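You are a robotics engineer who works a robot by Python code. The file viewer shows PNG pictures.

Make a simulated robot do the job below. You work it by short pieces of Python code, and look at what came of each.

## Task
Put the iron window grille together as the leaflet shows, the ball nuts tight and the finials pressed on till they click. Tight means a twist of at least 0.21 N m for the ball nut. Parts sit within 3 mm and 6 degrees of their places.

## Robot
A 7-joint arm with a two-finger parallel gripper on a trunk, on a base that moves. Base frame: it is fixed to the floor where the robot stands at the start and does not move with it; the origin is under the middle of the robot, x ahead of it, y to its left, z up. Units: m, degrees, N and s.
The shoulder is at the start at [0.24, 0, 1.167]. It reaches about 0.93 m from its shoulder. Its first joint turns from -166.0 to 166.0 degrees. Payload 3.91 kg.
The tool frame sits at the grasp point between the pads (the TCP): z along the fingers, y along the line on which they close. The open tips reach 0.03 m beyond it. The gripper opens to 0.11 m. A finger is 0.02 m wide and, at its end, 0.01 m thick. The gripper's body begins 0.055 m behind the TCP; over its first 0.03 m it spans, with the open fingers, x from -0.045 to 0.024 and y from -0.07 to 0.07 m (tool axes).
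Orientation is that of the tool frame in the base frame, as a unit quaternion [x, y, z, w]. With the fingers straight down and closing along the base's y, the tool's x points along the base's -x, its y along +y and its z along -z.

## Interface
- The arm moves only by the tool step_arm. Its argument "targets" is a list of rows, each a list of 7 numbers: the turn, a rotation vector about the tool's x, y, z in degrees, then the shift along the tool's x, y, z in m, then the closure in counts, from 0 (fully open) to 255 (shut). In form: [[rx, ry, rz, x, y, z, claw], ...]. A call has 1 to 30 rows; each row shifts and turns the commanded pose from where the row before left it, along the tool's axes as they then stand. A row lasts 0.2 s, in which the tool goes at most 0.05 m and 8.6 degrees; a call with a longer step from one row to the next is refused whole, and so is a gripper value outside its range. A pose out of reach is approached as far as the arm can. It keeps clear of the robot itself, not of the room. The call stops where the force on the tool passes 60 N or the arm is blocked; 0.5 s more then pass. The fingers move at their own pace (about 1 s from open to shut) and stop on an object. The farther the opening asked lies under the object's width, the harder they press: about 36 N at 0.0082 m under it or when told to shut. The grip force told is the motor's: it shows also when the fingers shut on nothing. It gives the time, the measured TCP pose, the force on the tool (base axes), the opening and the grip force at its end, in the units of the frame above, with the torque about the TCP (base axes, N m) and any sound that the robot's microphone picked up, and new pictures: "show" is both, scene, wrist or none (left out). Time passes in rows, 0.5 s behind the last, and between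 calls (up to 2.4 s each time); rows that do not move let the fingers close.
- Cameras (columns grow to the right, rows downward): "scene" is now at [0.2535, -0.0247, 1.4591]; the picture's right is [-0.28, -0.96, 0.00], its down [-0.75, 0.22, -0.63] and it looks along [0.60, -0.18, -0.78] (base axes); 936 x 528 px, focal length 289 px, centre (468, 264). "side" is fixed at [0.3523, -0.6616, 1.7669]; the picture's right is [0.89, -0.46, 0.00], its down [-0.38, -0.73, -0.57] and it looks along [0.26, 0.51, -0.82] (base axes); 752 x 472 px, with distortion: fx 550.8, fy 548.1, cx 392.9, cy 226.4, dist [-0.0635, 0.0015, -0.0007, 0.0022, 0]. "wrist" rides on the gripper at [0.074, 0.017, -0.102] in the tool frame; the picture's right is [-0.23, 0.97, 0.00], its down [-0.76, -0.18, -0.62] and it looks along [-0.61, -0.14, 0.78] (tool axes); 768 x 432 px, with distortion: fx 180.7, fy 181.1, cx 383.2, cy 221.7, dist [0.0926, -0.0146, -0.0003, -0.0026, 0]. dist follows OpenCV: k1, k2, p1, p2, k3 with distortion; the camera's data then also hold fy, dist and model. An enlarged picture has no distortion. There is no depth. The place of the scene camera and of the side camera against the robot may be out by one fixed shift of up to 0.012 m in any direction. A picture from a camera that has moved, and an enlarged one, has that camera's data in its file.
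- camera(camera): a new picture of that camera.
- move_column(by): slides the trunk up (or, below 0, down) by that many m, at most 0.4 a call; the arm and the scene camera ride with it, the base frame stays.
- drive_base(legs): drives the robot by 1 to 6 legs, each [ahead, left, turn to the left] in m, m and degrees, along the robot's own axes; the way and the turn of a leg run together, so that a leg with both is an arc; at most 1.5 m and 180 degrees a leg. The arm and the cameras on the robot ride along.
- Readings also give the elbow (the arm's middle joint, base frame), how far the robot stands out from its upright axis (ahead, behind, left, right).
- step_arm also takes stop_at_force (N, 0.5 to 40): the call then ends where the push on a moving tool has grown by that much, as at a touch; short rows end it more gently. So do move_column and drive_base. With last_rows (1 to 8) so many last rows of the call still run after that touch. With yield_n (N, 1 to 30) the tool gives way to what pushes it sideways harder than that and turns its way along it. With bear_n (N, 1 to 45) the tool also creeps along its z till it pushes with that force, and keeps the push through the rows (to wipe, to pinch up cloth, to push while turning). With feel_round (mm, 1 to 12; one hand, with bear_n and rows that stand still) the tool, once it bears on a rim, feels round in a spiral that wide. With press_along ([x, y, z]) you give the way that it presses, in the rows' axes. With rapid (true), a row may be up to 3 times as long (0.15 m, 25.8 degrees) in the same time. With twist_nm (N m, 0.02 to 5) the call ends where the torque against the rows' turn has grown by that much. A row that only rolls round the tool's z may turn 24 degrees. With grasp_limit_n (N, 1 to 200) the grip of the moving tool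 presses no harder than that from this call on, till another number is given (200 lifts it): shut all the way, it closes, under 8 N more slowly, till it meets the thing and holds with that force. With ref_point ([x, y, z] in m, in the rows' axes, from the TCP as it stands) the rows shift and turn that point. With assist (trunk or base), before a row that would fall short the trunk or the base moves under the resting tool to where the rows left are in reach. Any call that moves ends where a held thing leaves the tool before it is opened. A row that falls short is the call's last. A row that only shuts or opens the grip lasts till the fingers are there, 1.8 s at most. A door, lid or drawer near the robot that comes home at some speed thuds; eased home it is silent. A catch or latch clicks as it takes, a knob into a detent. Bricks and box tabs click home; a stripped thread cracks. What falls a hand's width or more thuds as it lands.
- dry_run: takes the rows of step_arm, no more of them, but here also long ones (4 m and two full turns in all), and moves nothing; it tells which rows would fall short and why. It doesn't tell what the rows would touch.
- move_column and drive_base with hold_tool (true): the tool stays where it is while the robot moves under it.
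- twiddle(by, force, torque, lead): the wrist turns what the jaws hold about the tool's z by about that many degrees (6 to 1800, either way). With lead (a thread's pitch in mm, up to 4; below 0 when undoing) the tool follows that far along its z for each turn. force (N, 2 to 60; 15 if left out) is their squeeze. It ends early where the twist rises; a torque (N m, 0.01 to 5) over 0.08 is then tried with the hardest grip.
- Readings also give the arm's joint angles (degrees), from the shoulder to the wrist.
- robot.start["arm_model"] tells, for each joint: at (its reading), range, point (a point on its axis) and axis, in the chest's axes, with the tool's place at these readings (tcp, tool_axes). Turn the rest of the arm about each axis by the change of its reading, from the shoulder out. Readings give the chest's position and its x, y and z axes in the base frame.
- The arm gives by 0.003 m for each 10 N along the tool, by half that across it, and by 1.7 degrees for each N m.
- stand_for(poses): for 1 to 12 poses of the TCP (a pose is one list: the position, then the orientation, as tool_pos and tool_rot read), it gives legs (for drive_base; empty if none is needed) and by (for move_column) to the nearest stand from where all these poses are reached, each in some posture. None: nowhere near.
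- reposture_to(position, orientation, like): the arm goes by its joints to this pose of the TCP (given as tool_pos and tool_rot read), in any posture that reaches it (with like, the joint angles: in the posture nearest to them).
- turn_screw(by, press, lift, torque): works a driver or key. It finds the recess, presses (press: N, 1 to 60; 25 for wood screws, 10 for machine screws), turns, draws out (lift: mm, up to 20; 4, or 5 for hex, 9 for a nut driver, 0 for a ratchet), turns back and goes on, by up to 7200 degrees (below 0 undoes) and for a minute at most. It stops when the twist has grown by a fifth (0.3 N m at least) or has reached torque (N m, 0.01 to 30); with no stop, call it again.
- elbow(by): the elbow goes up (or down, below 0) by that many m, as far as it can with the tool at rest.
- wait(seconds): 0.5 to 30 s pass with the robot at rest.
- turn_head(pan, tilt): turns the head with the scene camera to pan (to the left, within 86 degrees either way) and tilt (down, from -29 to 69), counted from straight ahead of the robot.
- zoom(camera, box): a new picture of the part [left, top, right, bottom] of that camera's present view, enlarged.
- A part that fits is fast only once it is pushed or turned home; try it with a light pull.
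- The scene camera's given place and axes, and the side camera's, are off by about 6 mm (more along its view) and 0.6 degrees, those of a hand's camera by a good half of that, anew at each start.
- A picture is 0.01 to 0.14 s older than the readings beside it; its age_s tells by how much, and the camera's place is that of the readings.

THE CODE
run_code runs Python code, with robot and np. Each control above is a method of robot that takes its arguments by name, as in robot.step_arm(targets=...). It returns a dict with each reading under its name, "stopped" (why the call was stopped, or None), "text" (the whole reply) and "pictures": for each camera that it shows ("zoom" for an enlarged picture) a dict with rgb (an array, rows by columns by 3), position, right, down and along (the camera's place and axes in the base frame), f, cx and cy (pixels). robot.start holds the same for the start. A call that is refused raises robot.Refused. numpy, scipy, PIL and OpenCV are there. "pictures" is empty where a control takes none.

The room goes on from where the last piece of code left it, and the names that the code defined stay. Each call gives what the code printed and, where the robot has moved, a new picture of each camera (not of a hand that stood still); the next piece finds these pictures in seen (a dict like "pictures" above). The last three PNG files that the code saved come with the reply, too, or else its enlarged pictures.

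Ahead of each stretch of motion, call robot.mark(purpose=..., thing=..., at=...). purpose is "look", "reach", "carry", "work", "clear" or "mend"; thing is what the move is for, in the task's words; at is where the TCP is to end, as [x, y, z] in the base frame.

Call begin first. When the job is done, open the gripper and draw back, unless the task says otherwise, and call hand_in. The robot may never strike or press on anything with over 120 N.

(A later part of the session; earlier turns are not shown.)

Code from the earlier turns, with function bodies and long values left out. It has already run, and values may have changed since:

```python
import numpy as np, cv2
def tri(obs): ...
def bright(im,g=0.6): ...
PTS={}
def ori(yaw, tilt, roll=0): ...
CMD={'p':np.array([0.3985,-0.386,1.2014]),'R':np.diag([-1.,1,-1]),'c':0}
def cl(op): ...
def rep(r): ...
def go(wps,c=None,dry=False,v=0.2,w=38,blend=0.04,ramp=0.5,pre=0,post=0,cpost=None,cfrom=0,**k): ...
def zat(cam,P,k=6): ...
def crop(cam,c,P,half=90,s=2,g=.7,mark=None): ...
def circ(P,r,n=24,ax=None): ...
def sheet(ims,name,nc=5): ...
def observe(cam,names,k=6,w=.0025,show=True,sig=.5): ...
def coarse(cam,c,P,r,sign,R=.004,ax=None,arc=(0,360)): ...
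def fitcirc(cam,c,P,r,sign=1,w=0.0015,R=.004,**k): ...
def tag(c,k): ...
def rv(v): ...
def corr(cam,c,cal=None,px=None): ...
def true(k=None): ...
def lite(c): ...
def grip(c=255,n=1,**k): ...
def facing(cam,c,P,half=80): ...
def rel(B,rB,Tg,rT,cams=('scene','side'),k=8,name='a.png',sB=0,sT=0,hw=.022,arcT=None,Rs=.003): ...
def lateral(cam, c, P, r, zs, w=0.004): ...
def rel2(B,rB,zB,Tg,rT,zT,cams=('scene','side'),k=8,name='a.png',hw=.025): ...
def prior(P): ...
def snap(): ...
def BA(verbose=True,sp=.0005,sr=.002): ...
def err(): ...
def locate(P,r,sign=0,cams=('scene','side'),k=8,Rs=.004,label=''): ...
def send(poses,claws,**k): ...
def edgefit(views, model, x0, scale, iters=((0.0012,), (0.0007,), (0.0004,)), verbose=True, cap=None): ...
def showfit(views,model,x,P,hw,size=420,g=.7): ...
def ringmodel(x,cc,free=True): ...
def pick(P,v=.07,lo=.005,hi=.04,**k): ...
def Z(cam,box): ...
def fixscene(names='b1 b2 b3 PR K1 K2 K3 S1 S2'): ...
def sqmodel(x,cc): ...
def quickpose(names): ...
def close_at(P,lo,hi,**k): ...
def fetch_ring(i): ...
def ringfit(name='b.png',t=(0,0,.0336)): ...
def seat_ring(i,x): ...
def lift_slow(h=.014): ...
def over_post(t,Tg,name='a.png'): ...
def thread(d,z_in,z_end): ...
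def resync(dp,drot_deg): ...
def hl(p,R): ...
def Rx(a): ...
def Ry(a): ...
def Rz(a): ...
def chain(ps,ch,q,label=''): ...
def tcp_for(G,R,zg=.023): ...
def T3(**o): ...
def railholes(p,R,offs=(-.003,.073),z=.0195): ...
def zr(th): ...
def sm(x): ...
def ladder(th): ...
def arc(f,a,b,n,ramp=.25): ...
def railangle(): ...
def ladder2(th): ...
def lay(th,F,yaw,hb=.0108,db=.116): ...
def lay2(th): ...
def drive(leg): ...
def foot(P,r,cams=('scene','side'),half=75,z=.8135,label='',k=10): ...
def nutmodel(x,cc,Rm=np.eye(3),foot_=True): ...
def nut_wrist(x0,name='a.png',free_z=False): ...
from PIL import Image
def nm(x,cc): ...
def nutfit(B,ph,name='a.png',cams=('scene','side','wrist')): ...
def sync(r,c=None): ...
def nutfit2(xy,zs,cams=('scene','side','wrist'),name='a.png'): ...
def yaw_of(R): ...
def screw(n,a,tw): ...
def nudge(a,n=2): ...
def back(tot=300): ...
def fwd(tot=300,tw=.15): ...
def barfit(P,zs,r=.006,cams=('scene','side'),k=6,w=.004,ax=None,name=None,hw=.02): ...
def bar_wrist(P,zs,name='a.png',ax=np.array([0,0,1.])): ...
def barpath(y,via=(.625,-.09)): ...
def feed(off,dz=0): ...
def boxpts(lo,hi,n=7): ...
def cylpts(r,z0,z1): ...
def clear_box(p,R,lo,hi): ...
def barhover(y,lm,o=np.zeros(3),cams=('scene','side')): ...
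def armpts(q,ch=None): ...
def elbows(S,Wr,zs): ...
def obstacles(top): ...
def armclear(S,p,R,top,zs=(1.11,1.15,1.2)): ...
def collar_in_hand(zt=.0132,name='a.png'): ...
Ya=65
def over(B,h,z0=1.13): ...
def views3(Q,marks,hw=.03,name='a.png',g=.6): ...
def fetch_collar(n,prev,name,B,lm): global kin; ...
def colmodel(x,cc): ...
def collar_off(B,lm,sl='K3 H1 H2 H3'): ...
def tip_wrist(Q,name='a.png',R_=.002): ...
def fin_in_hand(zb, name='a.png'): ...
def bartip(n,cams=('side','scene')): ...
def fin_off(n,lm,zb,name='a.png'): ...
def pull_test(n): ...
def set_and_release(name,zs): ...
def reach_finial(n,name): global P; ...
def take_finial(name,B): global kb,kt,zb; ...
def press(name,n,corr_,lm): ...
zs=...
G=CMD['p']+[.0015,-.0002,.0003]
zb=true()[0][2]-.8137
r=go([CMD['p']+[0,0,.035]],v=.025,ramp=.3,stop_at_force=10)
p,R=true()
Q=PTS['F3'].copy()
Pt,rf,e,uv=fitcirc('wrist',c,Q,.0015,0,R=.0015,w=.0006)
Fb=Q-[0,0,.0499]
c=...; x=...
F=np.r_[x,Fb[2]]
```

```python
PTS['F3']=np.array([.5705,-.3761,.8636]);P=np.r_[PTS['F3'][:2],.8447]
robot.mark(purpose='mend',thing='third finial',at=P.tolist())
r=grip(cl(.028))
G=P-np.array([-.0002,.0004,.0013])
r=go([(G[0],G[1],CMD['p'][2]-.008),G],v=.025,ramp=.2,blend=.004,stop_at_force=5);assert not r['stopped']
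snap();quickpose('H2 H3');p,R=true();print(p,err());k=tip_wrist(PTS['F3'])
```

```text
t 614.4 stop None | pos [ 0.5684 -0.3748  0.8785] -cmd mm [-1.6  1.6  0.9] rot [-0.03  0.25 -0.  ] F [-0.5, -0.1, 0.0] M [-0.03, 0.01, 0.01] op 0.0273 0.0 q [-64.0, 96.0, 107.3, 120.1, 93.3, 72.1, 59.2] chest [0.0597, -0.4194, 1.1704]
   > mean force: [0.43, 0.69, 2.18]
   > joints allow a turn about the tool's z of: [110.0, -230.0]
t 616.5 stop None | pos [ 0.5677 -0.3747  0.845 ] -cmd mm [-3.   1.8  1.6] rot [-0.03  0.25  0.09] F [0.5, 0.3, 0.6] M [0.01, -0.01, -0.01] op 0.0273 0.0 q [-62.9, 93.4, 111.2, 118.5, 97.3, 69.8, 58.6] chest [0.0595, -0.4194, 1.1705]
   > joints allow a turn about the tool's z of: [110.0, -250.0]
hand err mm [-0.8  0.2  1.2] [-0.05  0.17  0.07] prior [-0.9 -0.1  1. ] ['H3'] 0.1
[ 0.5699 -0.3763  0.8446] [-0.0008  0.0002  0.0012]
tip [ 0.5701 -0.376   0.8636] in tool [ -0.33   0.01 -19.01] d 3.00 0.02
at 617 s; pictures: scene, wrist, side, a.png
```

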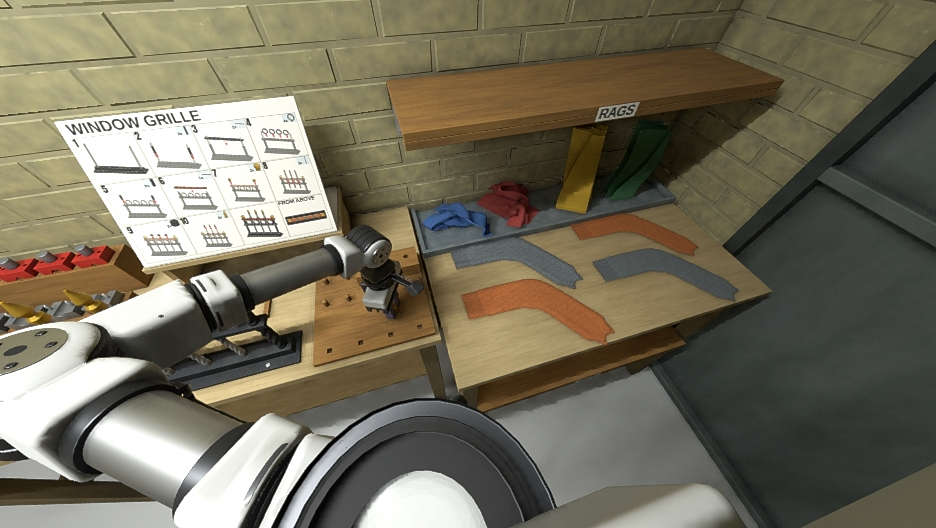

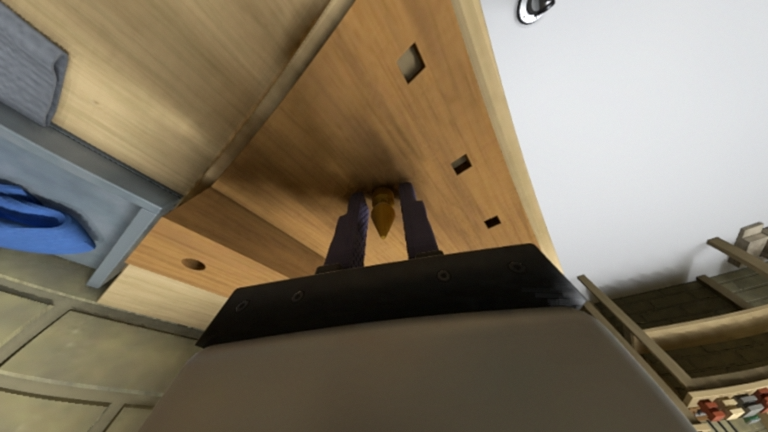

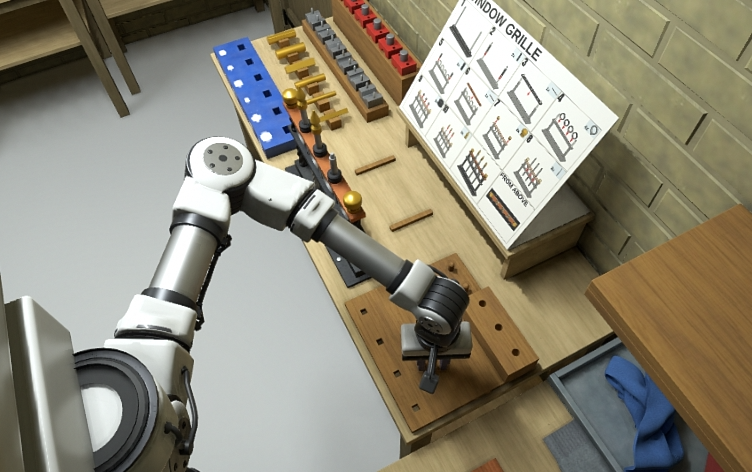

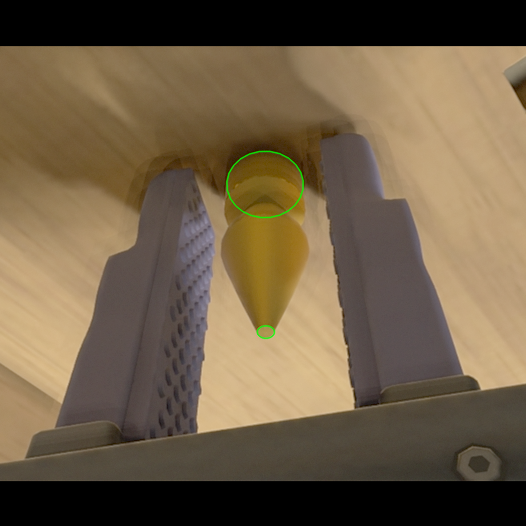

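```python
take_finial('third finial',PTS['B6'])
```

```text
t 617.5 stop None | pos [ 0.5677 -0.3747  0.8448] -cmd mm [-3.   1.8  1.4] rot [-0.03  0.25  0.09] F [0.3, 0.0, -0.9] M [-0.02, 0.0, 0.04] op 0.0173 36.0 q [-62.9, 93.3, 111.2, 118.5, 97.3, 69.8, 58.5] chest [0.0595, -0.4194, 1.1705]
   > mean force: [0.18, -0.12, 0.2]
   > joints allow a turn about the tool's z of: [110.0, -250.0]
t 619.7 stop None | pos [ 0.5672 -0.3752  0.8798] -cmd mm [-3.5  1.3  1.4] rot [-0.03  0.25 -0.  ] F [0.4, 0.1, -1.1] M [0.02, -0.01, 0.01] op 0.0173 36.3 q [-64.0, 96.4, 107.3, 120.2, 93.1, 71.8, 59.1] chest [0.0596, -0.4194, 1.1705]
   > joints allow a turn about the tool's z of: [110.0, -230.0]
fit [ 0.5702 -0.3757] med 0.05 mm 34
tip in tool [ -0.73  -0.13 -18.91] d 3.02 foot in tool [-0.91 -0.12 30.89]
at 620 s; pictures: scene, wrist, side, a.png
```

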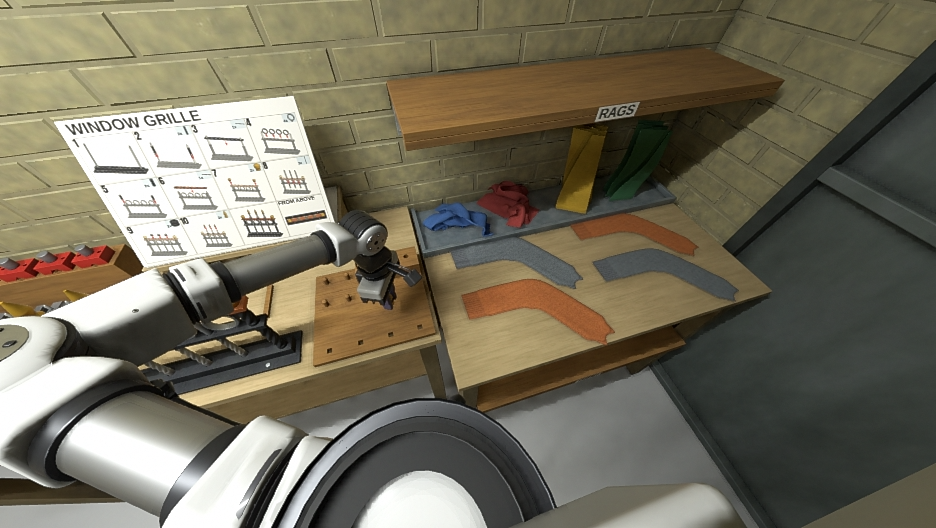

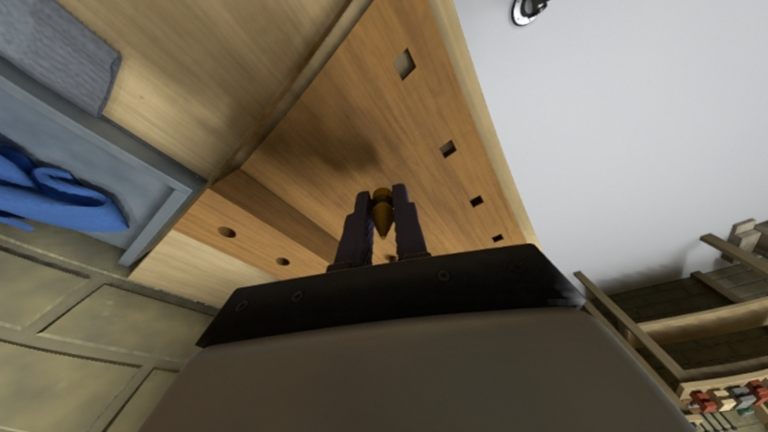

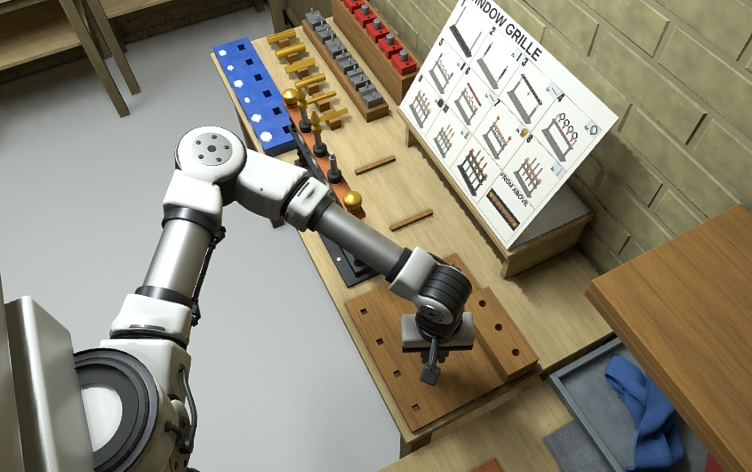

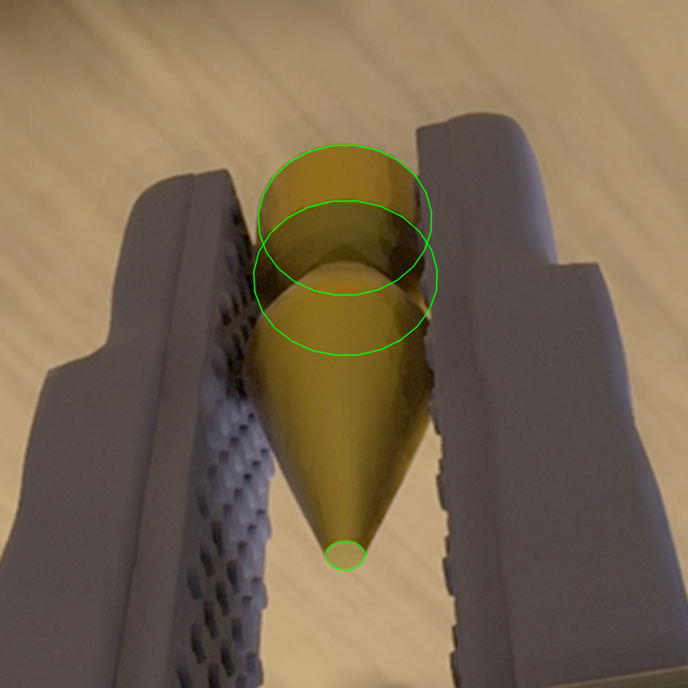

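```python
p=CMD['p'];B=PTS['B6'];T=B[:2]-[.0005,.001]
W=[((p[0],p[1]+.03,.98),ori(Ya,0)),((.558,-.19,1.128),ori(Ya,0)),((*T,1.13),ori(Ya,0)),((*T,1.1085),ori(Ya,0))]
r=go(W,v=[.14,.16,.16,.05],w=42,blend=[.05,.05,.015],ramp=.7);assert not r['stopped']
d=fin_off('B6','H1 H2',zb)
```

```text
t 624.1 stop None | pos [ 0.5417 -0.0521  1.1098] -cmd mm [-0.7  2.1  1.3] rot [-0.03  0.25  0.09] F [0.4, 0.0, 0.1] M [-0.03, -0.01, -0.02] op 0.0173 35.8 q [-92.0, 106.0, 83.9, 92.3, 73.7, 95.3, 112.9] chest [0.0596, -0.4194, 1.1705]
   > joints allow a turn about the tool's z of: [60.0, -70.0]
scene shift [0.04 0.05 0.08] ['H1', 'H2', 'H3'] 0.1
hand err mm [1.3 0.8 0.7] [-0.05  0.13  0.11] prior [1.1 0.9 0.6] ['H1'] 0.1
fit [ 0.5442 -0.0527] med 0.07 mm 34
tip in tool [ -0.73  -0.12 -18.91] d 2.98 foot in tool [-0.9  -0.17 30.89]
foot by hand [ 0.5442 -0.0527  1.0783] off mm [1.26 0.56 3.93]
fit [ 0.5437 -0.0515] med 0.08 mm 33
side foot off [0.76 1.68]
side bar lateral 0.00 d 11.9 [-0.95  0.31] foot-bar lateral -0.21
fit [ 0.5445 -0.0518] med 0.06 mm 30
scene foot off [1.59 1.45]
scene bar lateral -0.05 d 11.9 [-0.73  0.68] foot-bar lateral -0.14
wrist bar lateral -0.55 d 12.0 [-0.79  0.61] foot-bar lateral -0.10
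at 624 s; pictures: scene, wrist, side, b.png, a.png
```

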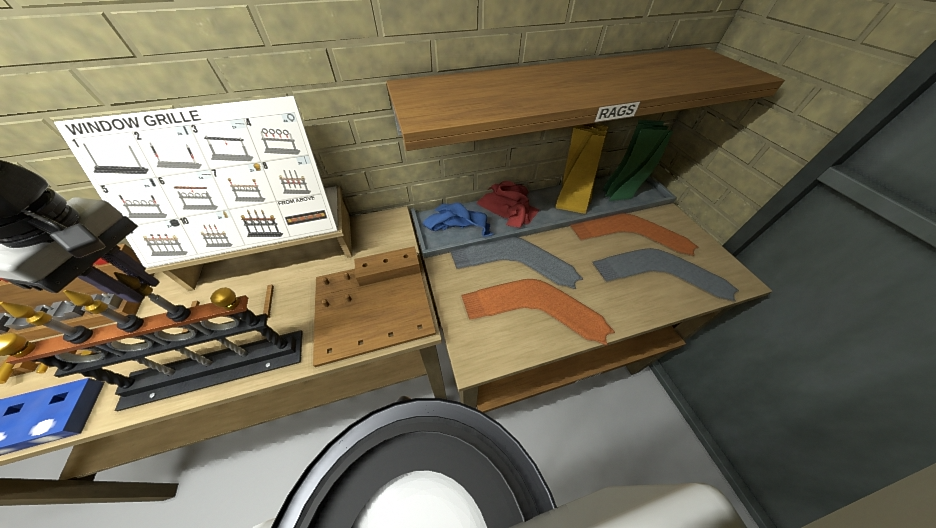

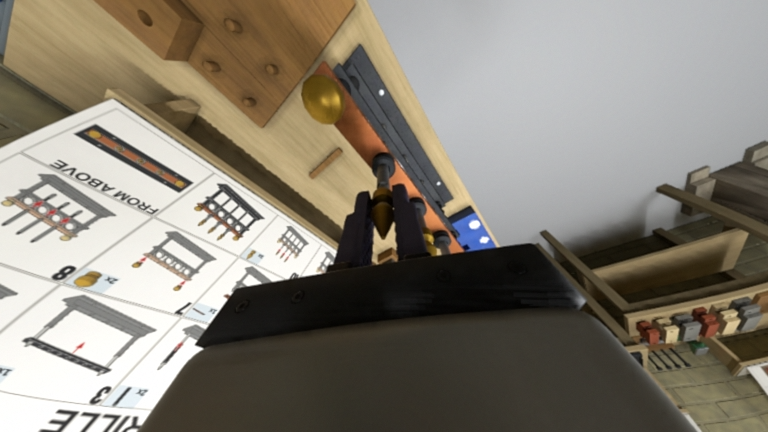

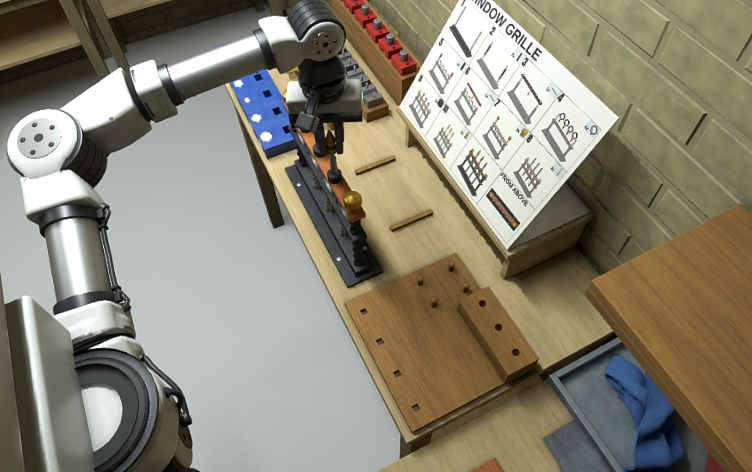

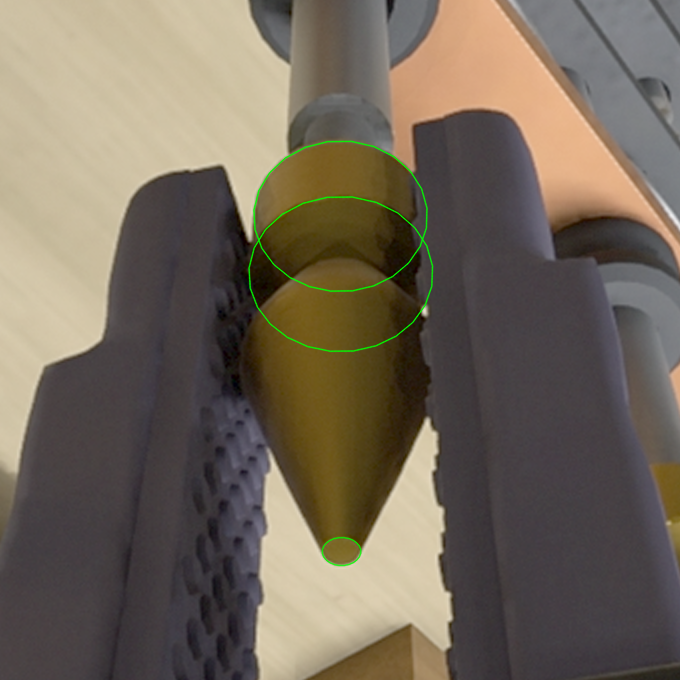

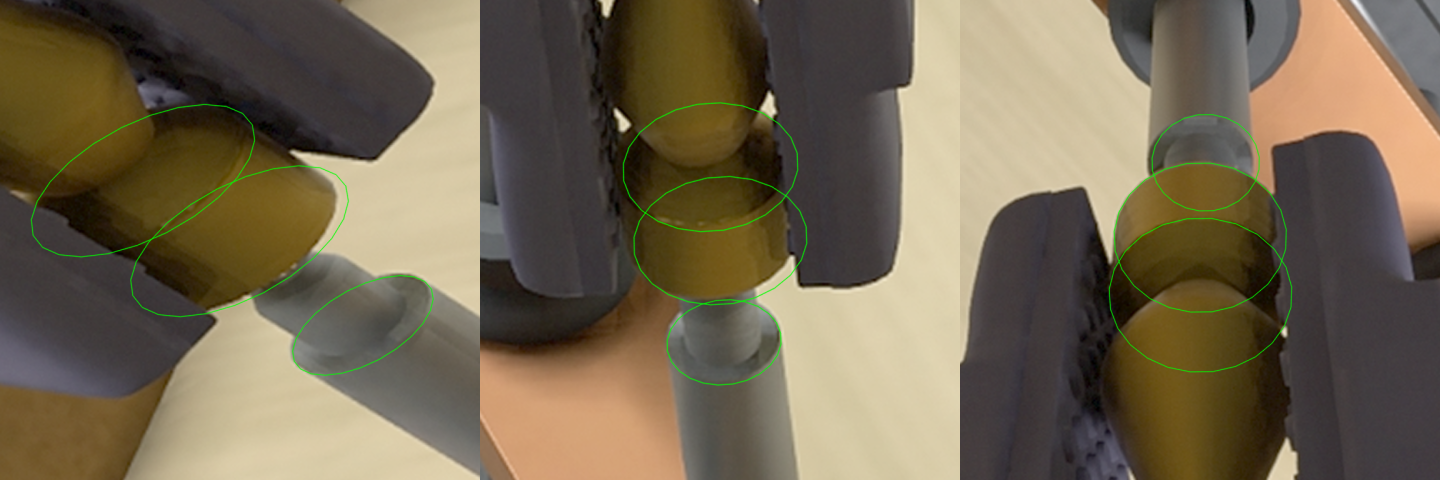

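```python
r,d=press('third finial','B6',np.array([-.0006,-.0007]),'H1 H2')
if 'snap' in r['text'] and d[2]<-.009: zs=pull_test('B6')
```

```text
t 627.2 stop None | pos [ 0.5415 -0.0523  1.0953] -cmd mm [-0.3  2.6 11.8] rot [ 0.22 -0.13  0.09] F [2.1, 3.6, 20.8] M [-0.03, 0.06, -0.01] op 0.0173 36.2 q [-92.3, 104.8, 84.9, 93.6, 75.0, 93.9, 112.2] chest [0.059, -0.4173, 1.169]
   > joints allow a turn about the tool's z of: [60.0, -100.0]
   > heard: snap
scene shift [ 0.12 -0.02  0.12] ['H1', 'H2', 'H3'] 0.2
hand err mm [ 1.1  0.9 12. ] [ 0.2  -0.17  0.11] prior [ 1.2  1.1 11.9] ['H1'] 0.1
fit [ 0.5435 -0.0532] med 0.11 mm 34
tip in tool [ -0.84  -0.18 -18.91] d 3.00 foot in tool [-0.86 -0.13 30.89]
foot by hand [ 0.5435 -0.0532  1.0646] off mm [ 0.53  0.03 -9.8 ]
fit [ 0.5429 -0.0533] med 0.08 mm 33
side foot off [-0.04 -0.12]
side bar lateral 0.00 d 11.9 [-0.95  0.31] foot-bar lateral 0.00
fit [ 0.5431 -0.0537] med 0.12 mm 32
scene foot off [ 0.16 -0.53]
scene bar lateral -0.30 d 11.9 [-0.73  0.68] foot-bar lateral -0.18
wrist bar lateral -0.35 d 12.1 [-0.79  0.61] foot-bar lateral -0.05
t 628.9 stop None | pos [ 0.541  -0.0538  1.0994] -cmd mm [-0.8  1.1  1.7] rot [ 0.16 -0.04  0.09] F [1.5, 1.4, -2.5] M [0.13, -0.09, 0.0] op 0.0173 35.4 q [-92.4, 105.2, 84.5, 93.6, 74.7, 94.3, 112.3] chest [0.0596, -0.418, 1.1704]
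   > mean force: [1.27, 1.33, -3.13]
   > joints allow a turn about the tool's z of: [60.0, -80.0]
hand err mm [0.6 0.4 0.6] [ 0.22 -0.09  0.14] prior [ 0.5 -0.1  0.8] ['H1'] 0.1
rise mm 2.8 mean force [1.27, 1.33, -3.13]
at 629 s; pictures: scene, wrist, side, b.png, a.png
```

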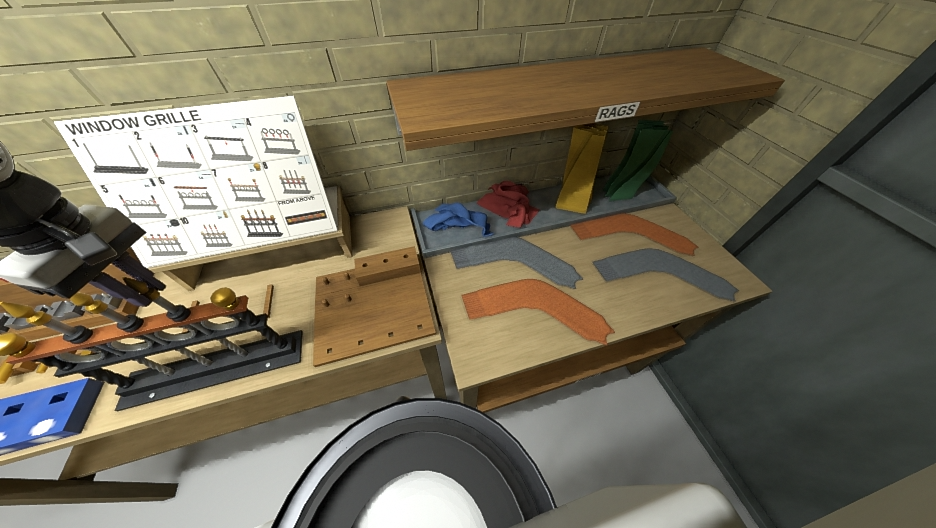

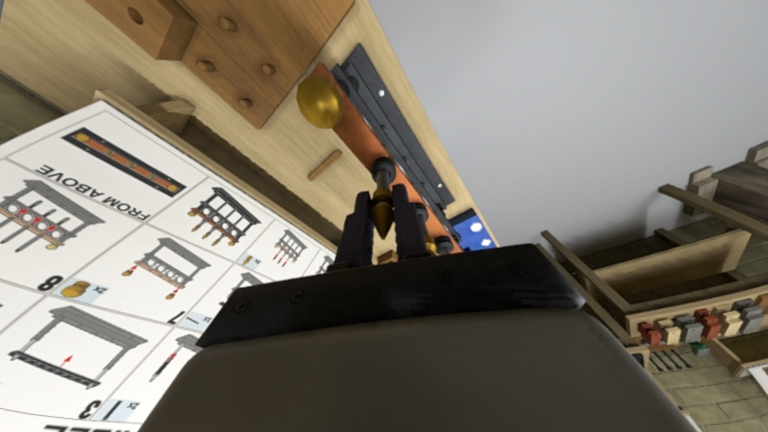

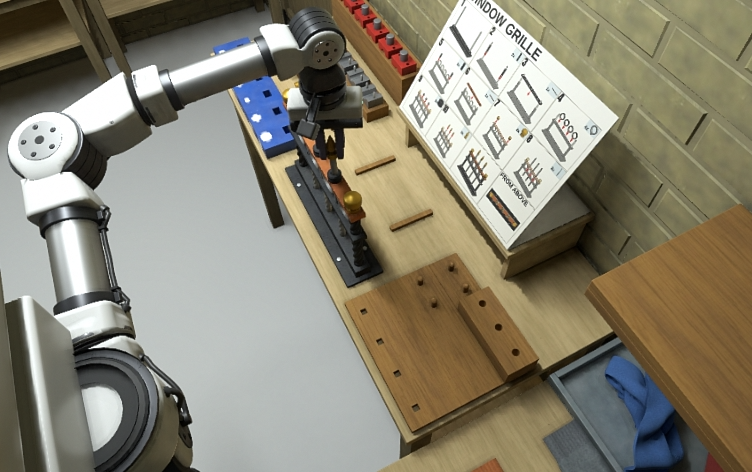

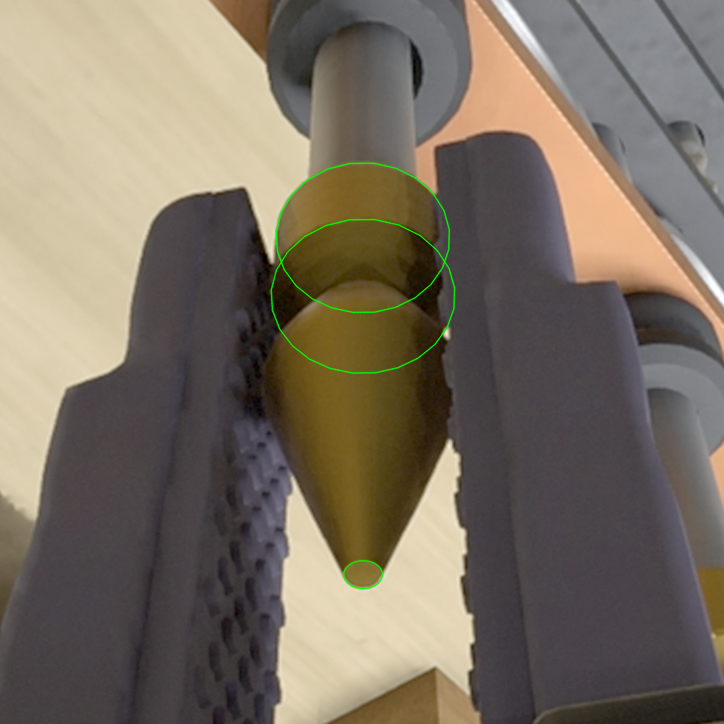

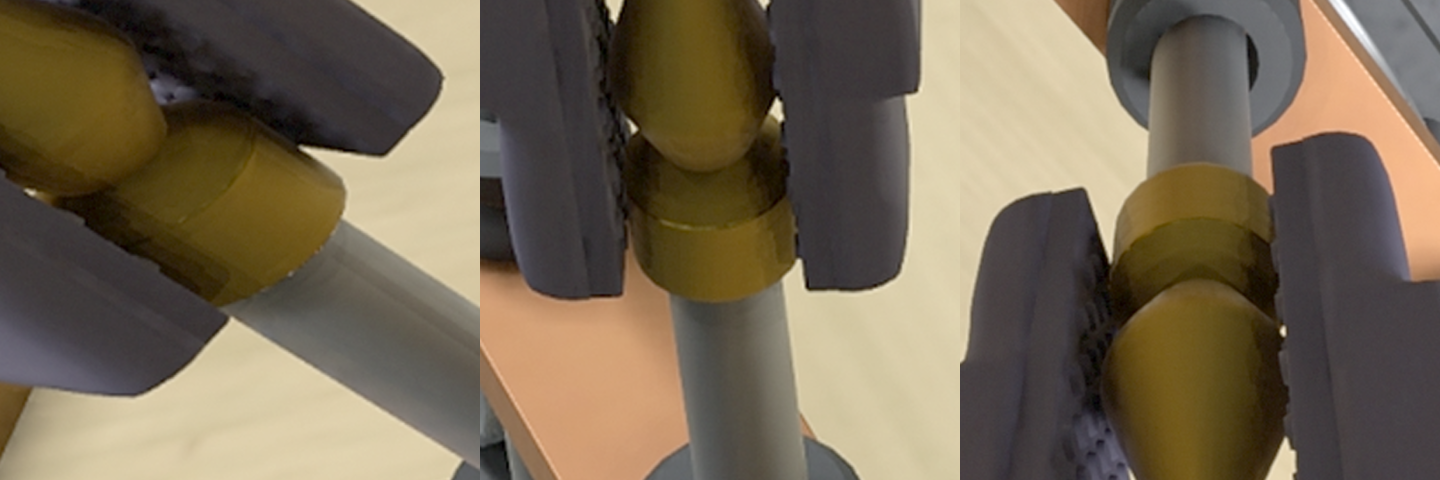

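```python
p=CMD['p'];G=np.array([p[0]+.0005,p[1]+.0005,p[2]-(true()[0][2]-zs)-.0012])
r=go([G],v=.02,ramp=.2)
robot.mark(purpose='clear',thing='third finial',at=[.41,-.03,1.19])
r=grip(cl(.04))
W=[(G[0],G[1],1.18),(.41,-.03,1.19)]
go(W,v=[.12,.18],blend=[.02],dry=True)
r=go(W,c=cl(.07),cfrom=1.,v=[.12,.18],blend=[.02])
snap();fixscene('H1 H2 H3')
c1=Z('side',[250,60,410,300]);Image.fromarray(bright(c1['rgb'],.75)).save('a.png')
c2=Z('scene',[0,255,310,430]);Image.fromarray(bright(c2['rgb'],.7)).save('b.png')
c3=Z('scene',[130,190,340,280]);Image.fromarray(c3['rgb']).save('c.png')
```

```text
t 629.7 stop None | pos [ 0.5422 -0.0537  1.0953] -cmd mm [-0.1  0.7  1.6] rot [-0.06  0.1  -0.  ] F [0.5, 1.8, -1.3] M [0.02, -0.01, -0.01] op 0.0173 36.2 q [-92.2, 104.9, 84.8, 93.4, 74.8, 94.2, 112.4] chest [0.0594, -0.4182, 1.1705]
   > joints allow a turn about the tool's z of: [60.0, -90.0]
t 630.7 stop None | pos [ 0.5421 -0.0537  1.0954] -cmd mm [-0.2  0.7  1.7] rot [-0.06  0.1  -0.  ] F [0.9, -0.6, 0.1] M [0.0, -0.01, -0.02] op 0.0401 0.0 q [-92.2, 104.9, 84.8, 93.4, 74.8, 94.2, 112.4] chest [0.0593, -0.4183, 1.1705]
   > mean force: [-0.15, 0.0, 0.01]
   > joints allow a turn about the tool's z of: [60.0, -90.0]
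10 every row is in reach
t 633.1 stop None | pos [ 0.4084 -0.0284  1.1924] -cmd mm [-1.6  1.6  2.4] rot [ 0.  0. -0.] F [-0.2, 1.0, -0.7] M [0.01, 0.04, -0.03] op 0.0703 0.1 q [-112.0, 109.8, 71.8, 100.3, 66.7, 103.2, 120.6] chest [0.0593, -0.4183, 1.1705]
   > joints allow a turn about the tool's z of: [50.0, 0.0]
scene shift [0.05 0.03 0.1 ] ['H1', 'H2', 'H3'] 0.1
at 633 s; pictures: scene, wrist, side, a.png, b.png, c.png
```

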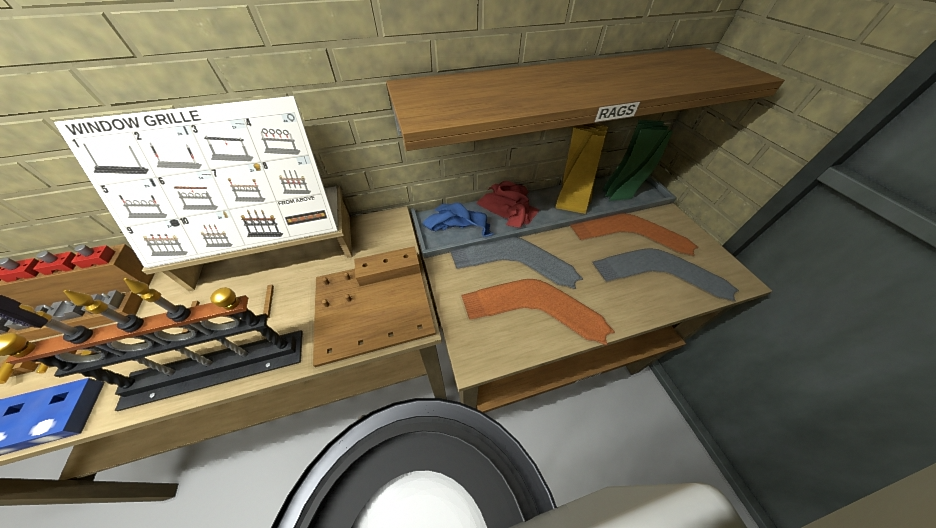

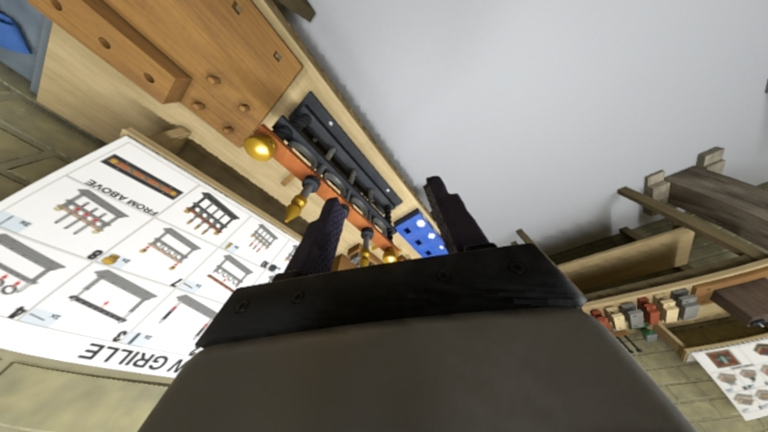

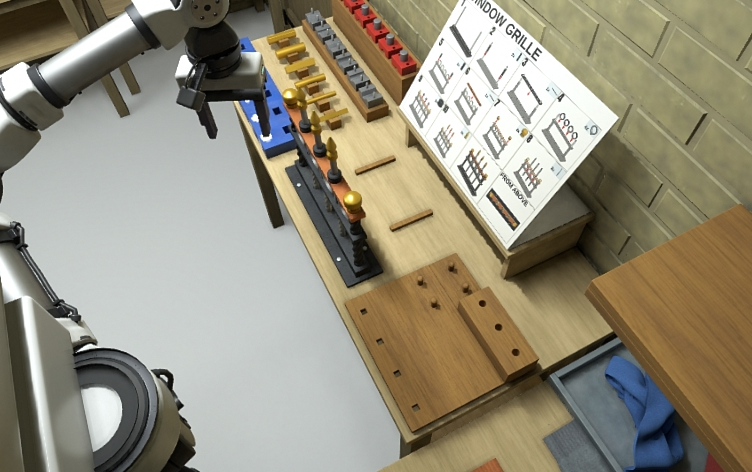

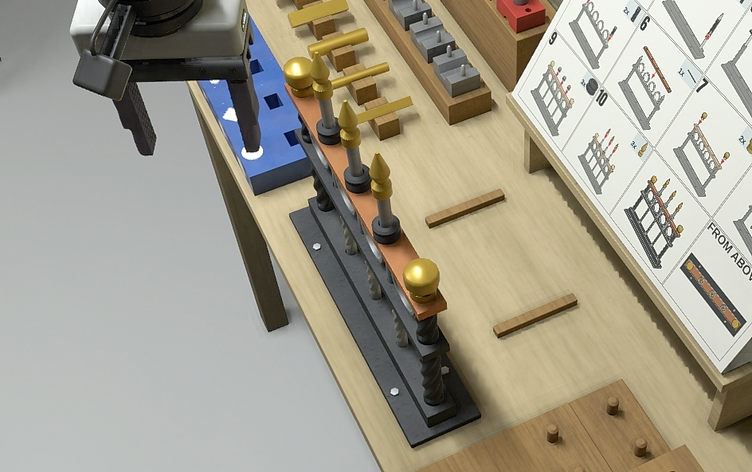

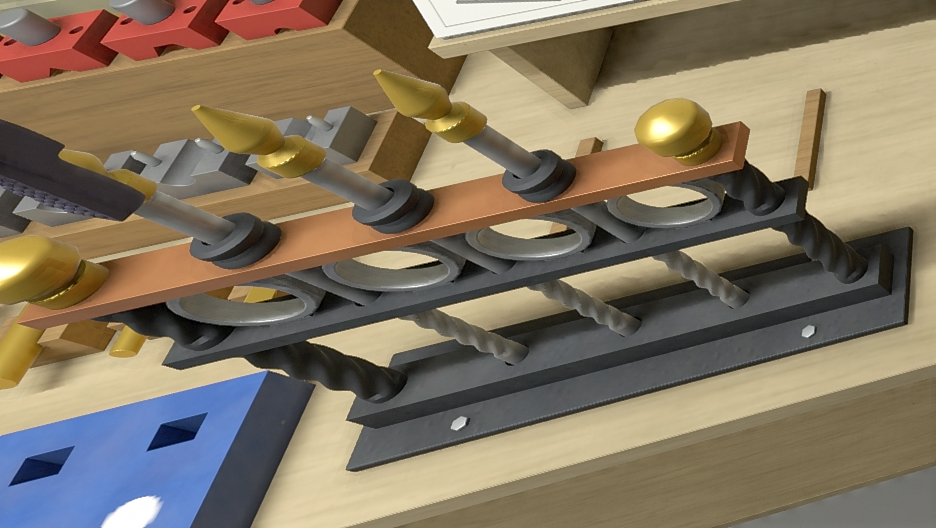

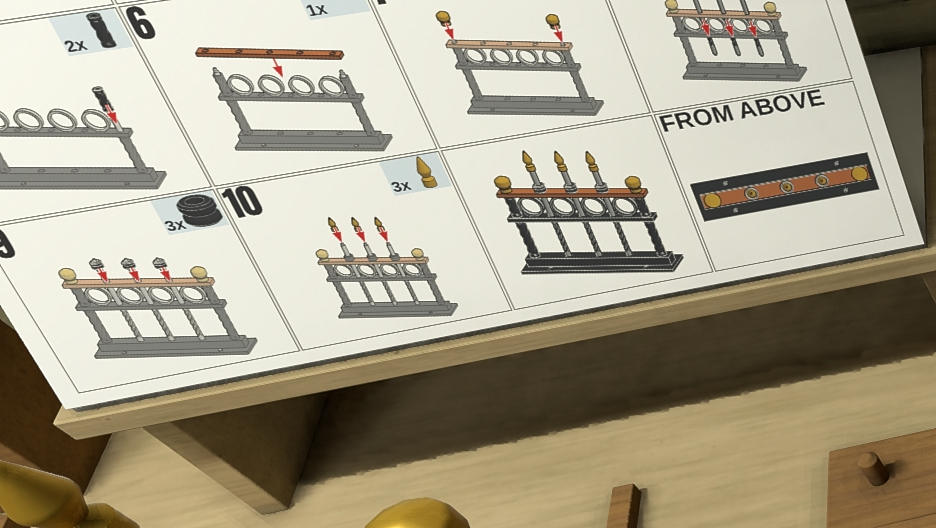

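```python
quickpose('H1 H2 H3');ims=[]
for y in [.0873,.0173,-.0527]:
    Q=np.array([.5436,y,1.114]);obs=[]
    for cam in ['side','scene','wrist']:
        c=zat(cam,Q,10 if cam!='wrist' else 6)
        if c is None: continue
        Pf,rf,e,uv=fitcirc(cam,c,Q,.0015,0,R=.0015,w=.0006);ok=e<.1 and abs(rf-.0015)<.0002;print(y,cam,Pf,round(rf*2000,1),round(e,2),ok)
        if ok: obs.append((corr(cam,c),uv))
    if len(obs)>1: print('   tip',tri(obs))
    for cam in ['side','scene']:
        Q=np.array([.5436,y,1.06]);c=zat(cam,Q,6);half=int(c['f']*(.055 if cam=='side' else .085)/((Q-c['position'])@c['along']))
        mk=circ([.5436,y,1.114],.0015)+circ([.5436,y,1.0641],.009)+circ([.5436,y,1.0093],.013)+circ([.5436,y,1.0251],.011)
        ims.append(cv2.resize(crop(cam,c,Q,half,2,g=.6,mark=mk),(460,460),interpolation=cv2.INTER_AREA))
sheet(ims[0::2]+ims[1::2],'a.png',3)
x=nutfit2([.5435,-.1287],(1.007,1.009),cams=('scene','side','wrist'),name='b.png');print('right nut phase',np.degrees(x[3]))
x=nutfit2([.5435,.1632],(1.007,1.009),cams=('side',),name='c.png');print('left nut phase',np.degrees(x[3]))
```

```text
hand err mm [ 0.5 -0.4  2.3] [0.06 0.01 0.02] prior [ 0.4 -0.4  2.3] ['H1', 'H2', 'H3'] 0.1
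0.0873 side [0.5442 0.0872 1.114 ] 3.0 0.03 True
0.0873 scene [0.5434 0.0883 1.114 ] 3.1 0.09 True
0.0873 wrist [0.543  0.0868 1.114 ] 3.1 0.11 False
   tip (array([0.5445, 0.0892, 1.1129]), [0.0005, 0.0005])
0.0173 side [0.5431 0.0173 1.114 ] 2.9 0.04 True
0.0173 scene [0.5434 0.0171 1.114 ] 3.0 0.04 True
0.0173 wrist [0.5418 0.0179 1.114 ] 2.1 0.08 False
   tip (array([0.543 , 0.0167, 1.1144]), [0.0001, 0.0001])
-0.0527 side [ 0.5433 -0.0526  1.114 ] 3.0 0.04 True
-0.0527 scene [ 0.5435 -0.053   1.114 ] 3.0 0.03 True
-0.0527 wrist [ 0.5441 -0.0534  1.114 ] 3.1 0.05 True
   tip (array([ 0.543 , -0.0535,  1.1148]), [0.0001, 0.0003, 0.0002])
coarse 1.0079999999999998 10.0
fit [ 0.5434 -0.1288  1.0083  0.1391] med 0.13 mm 218
right nut phase 7.968796916465575
coarse 1.0079999999999998 22.0
fit [0.5428 0.1598 1.011  0.3554] med 0.11 mm 73
left nut phase 20.360926047234454
at 633 s; pictures: a.png, b.png, c.png
```

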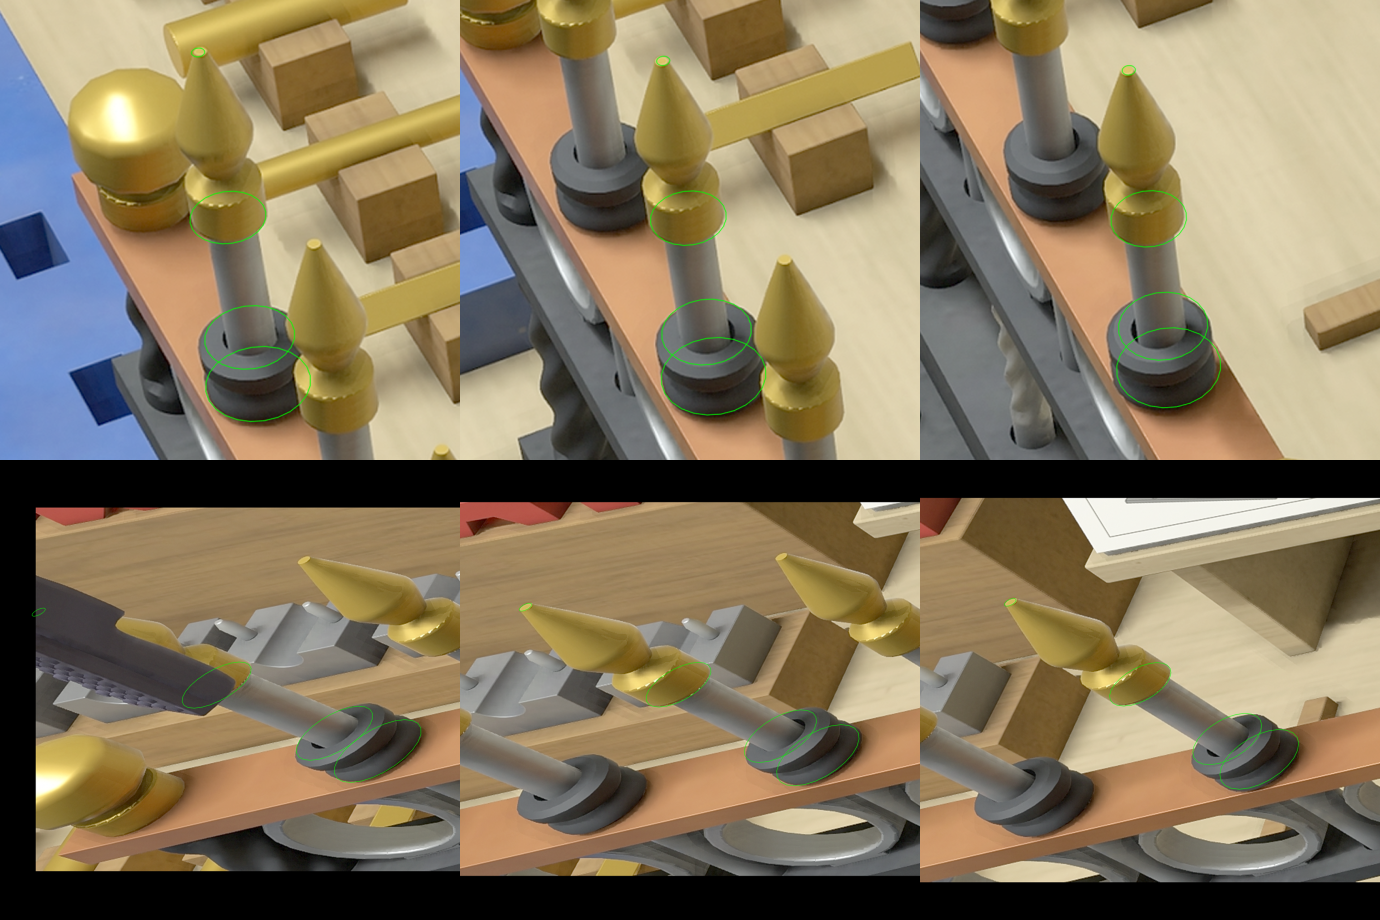

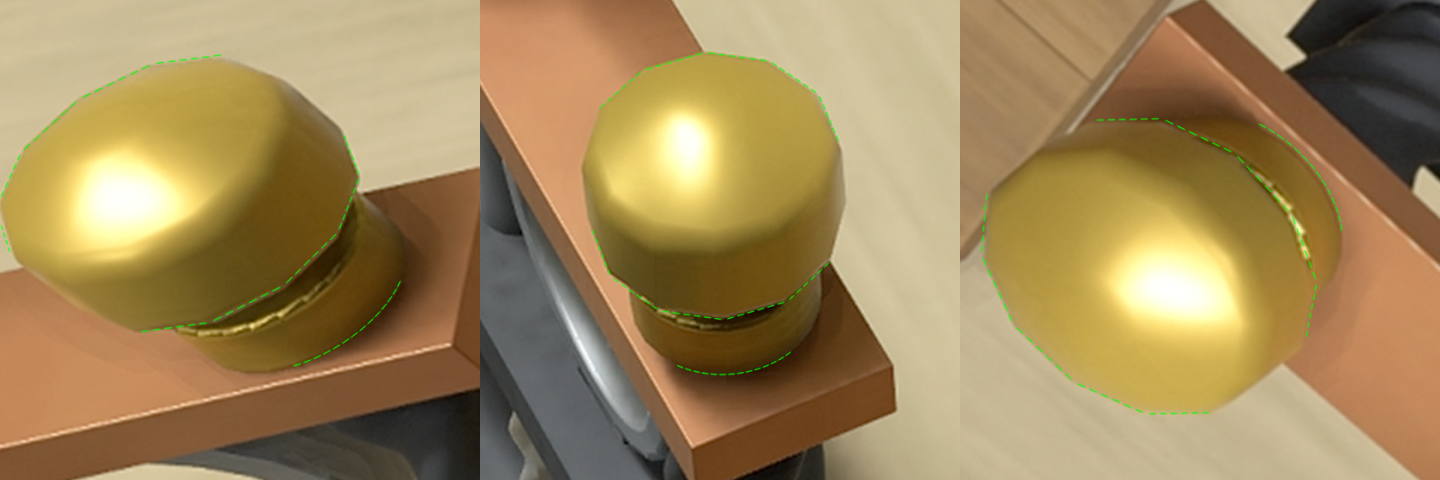

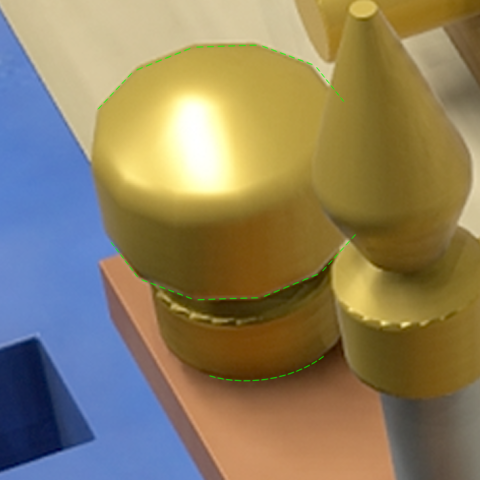

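Request:
hand_in()

```text
Handed in.
```

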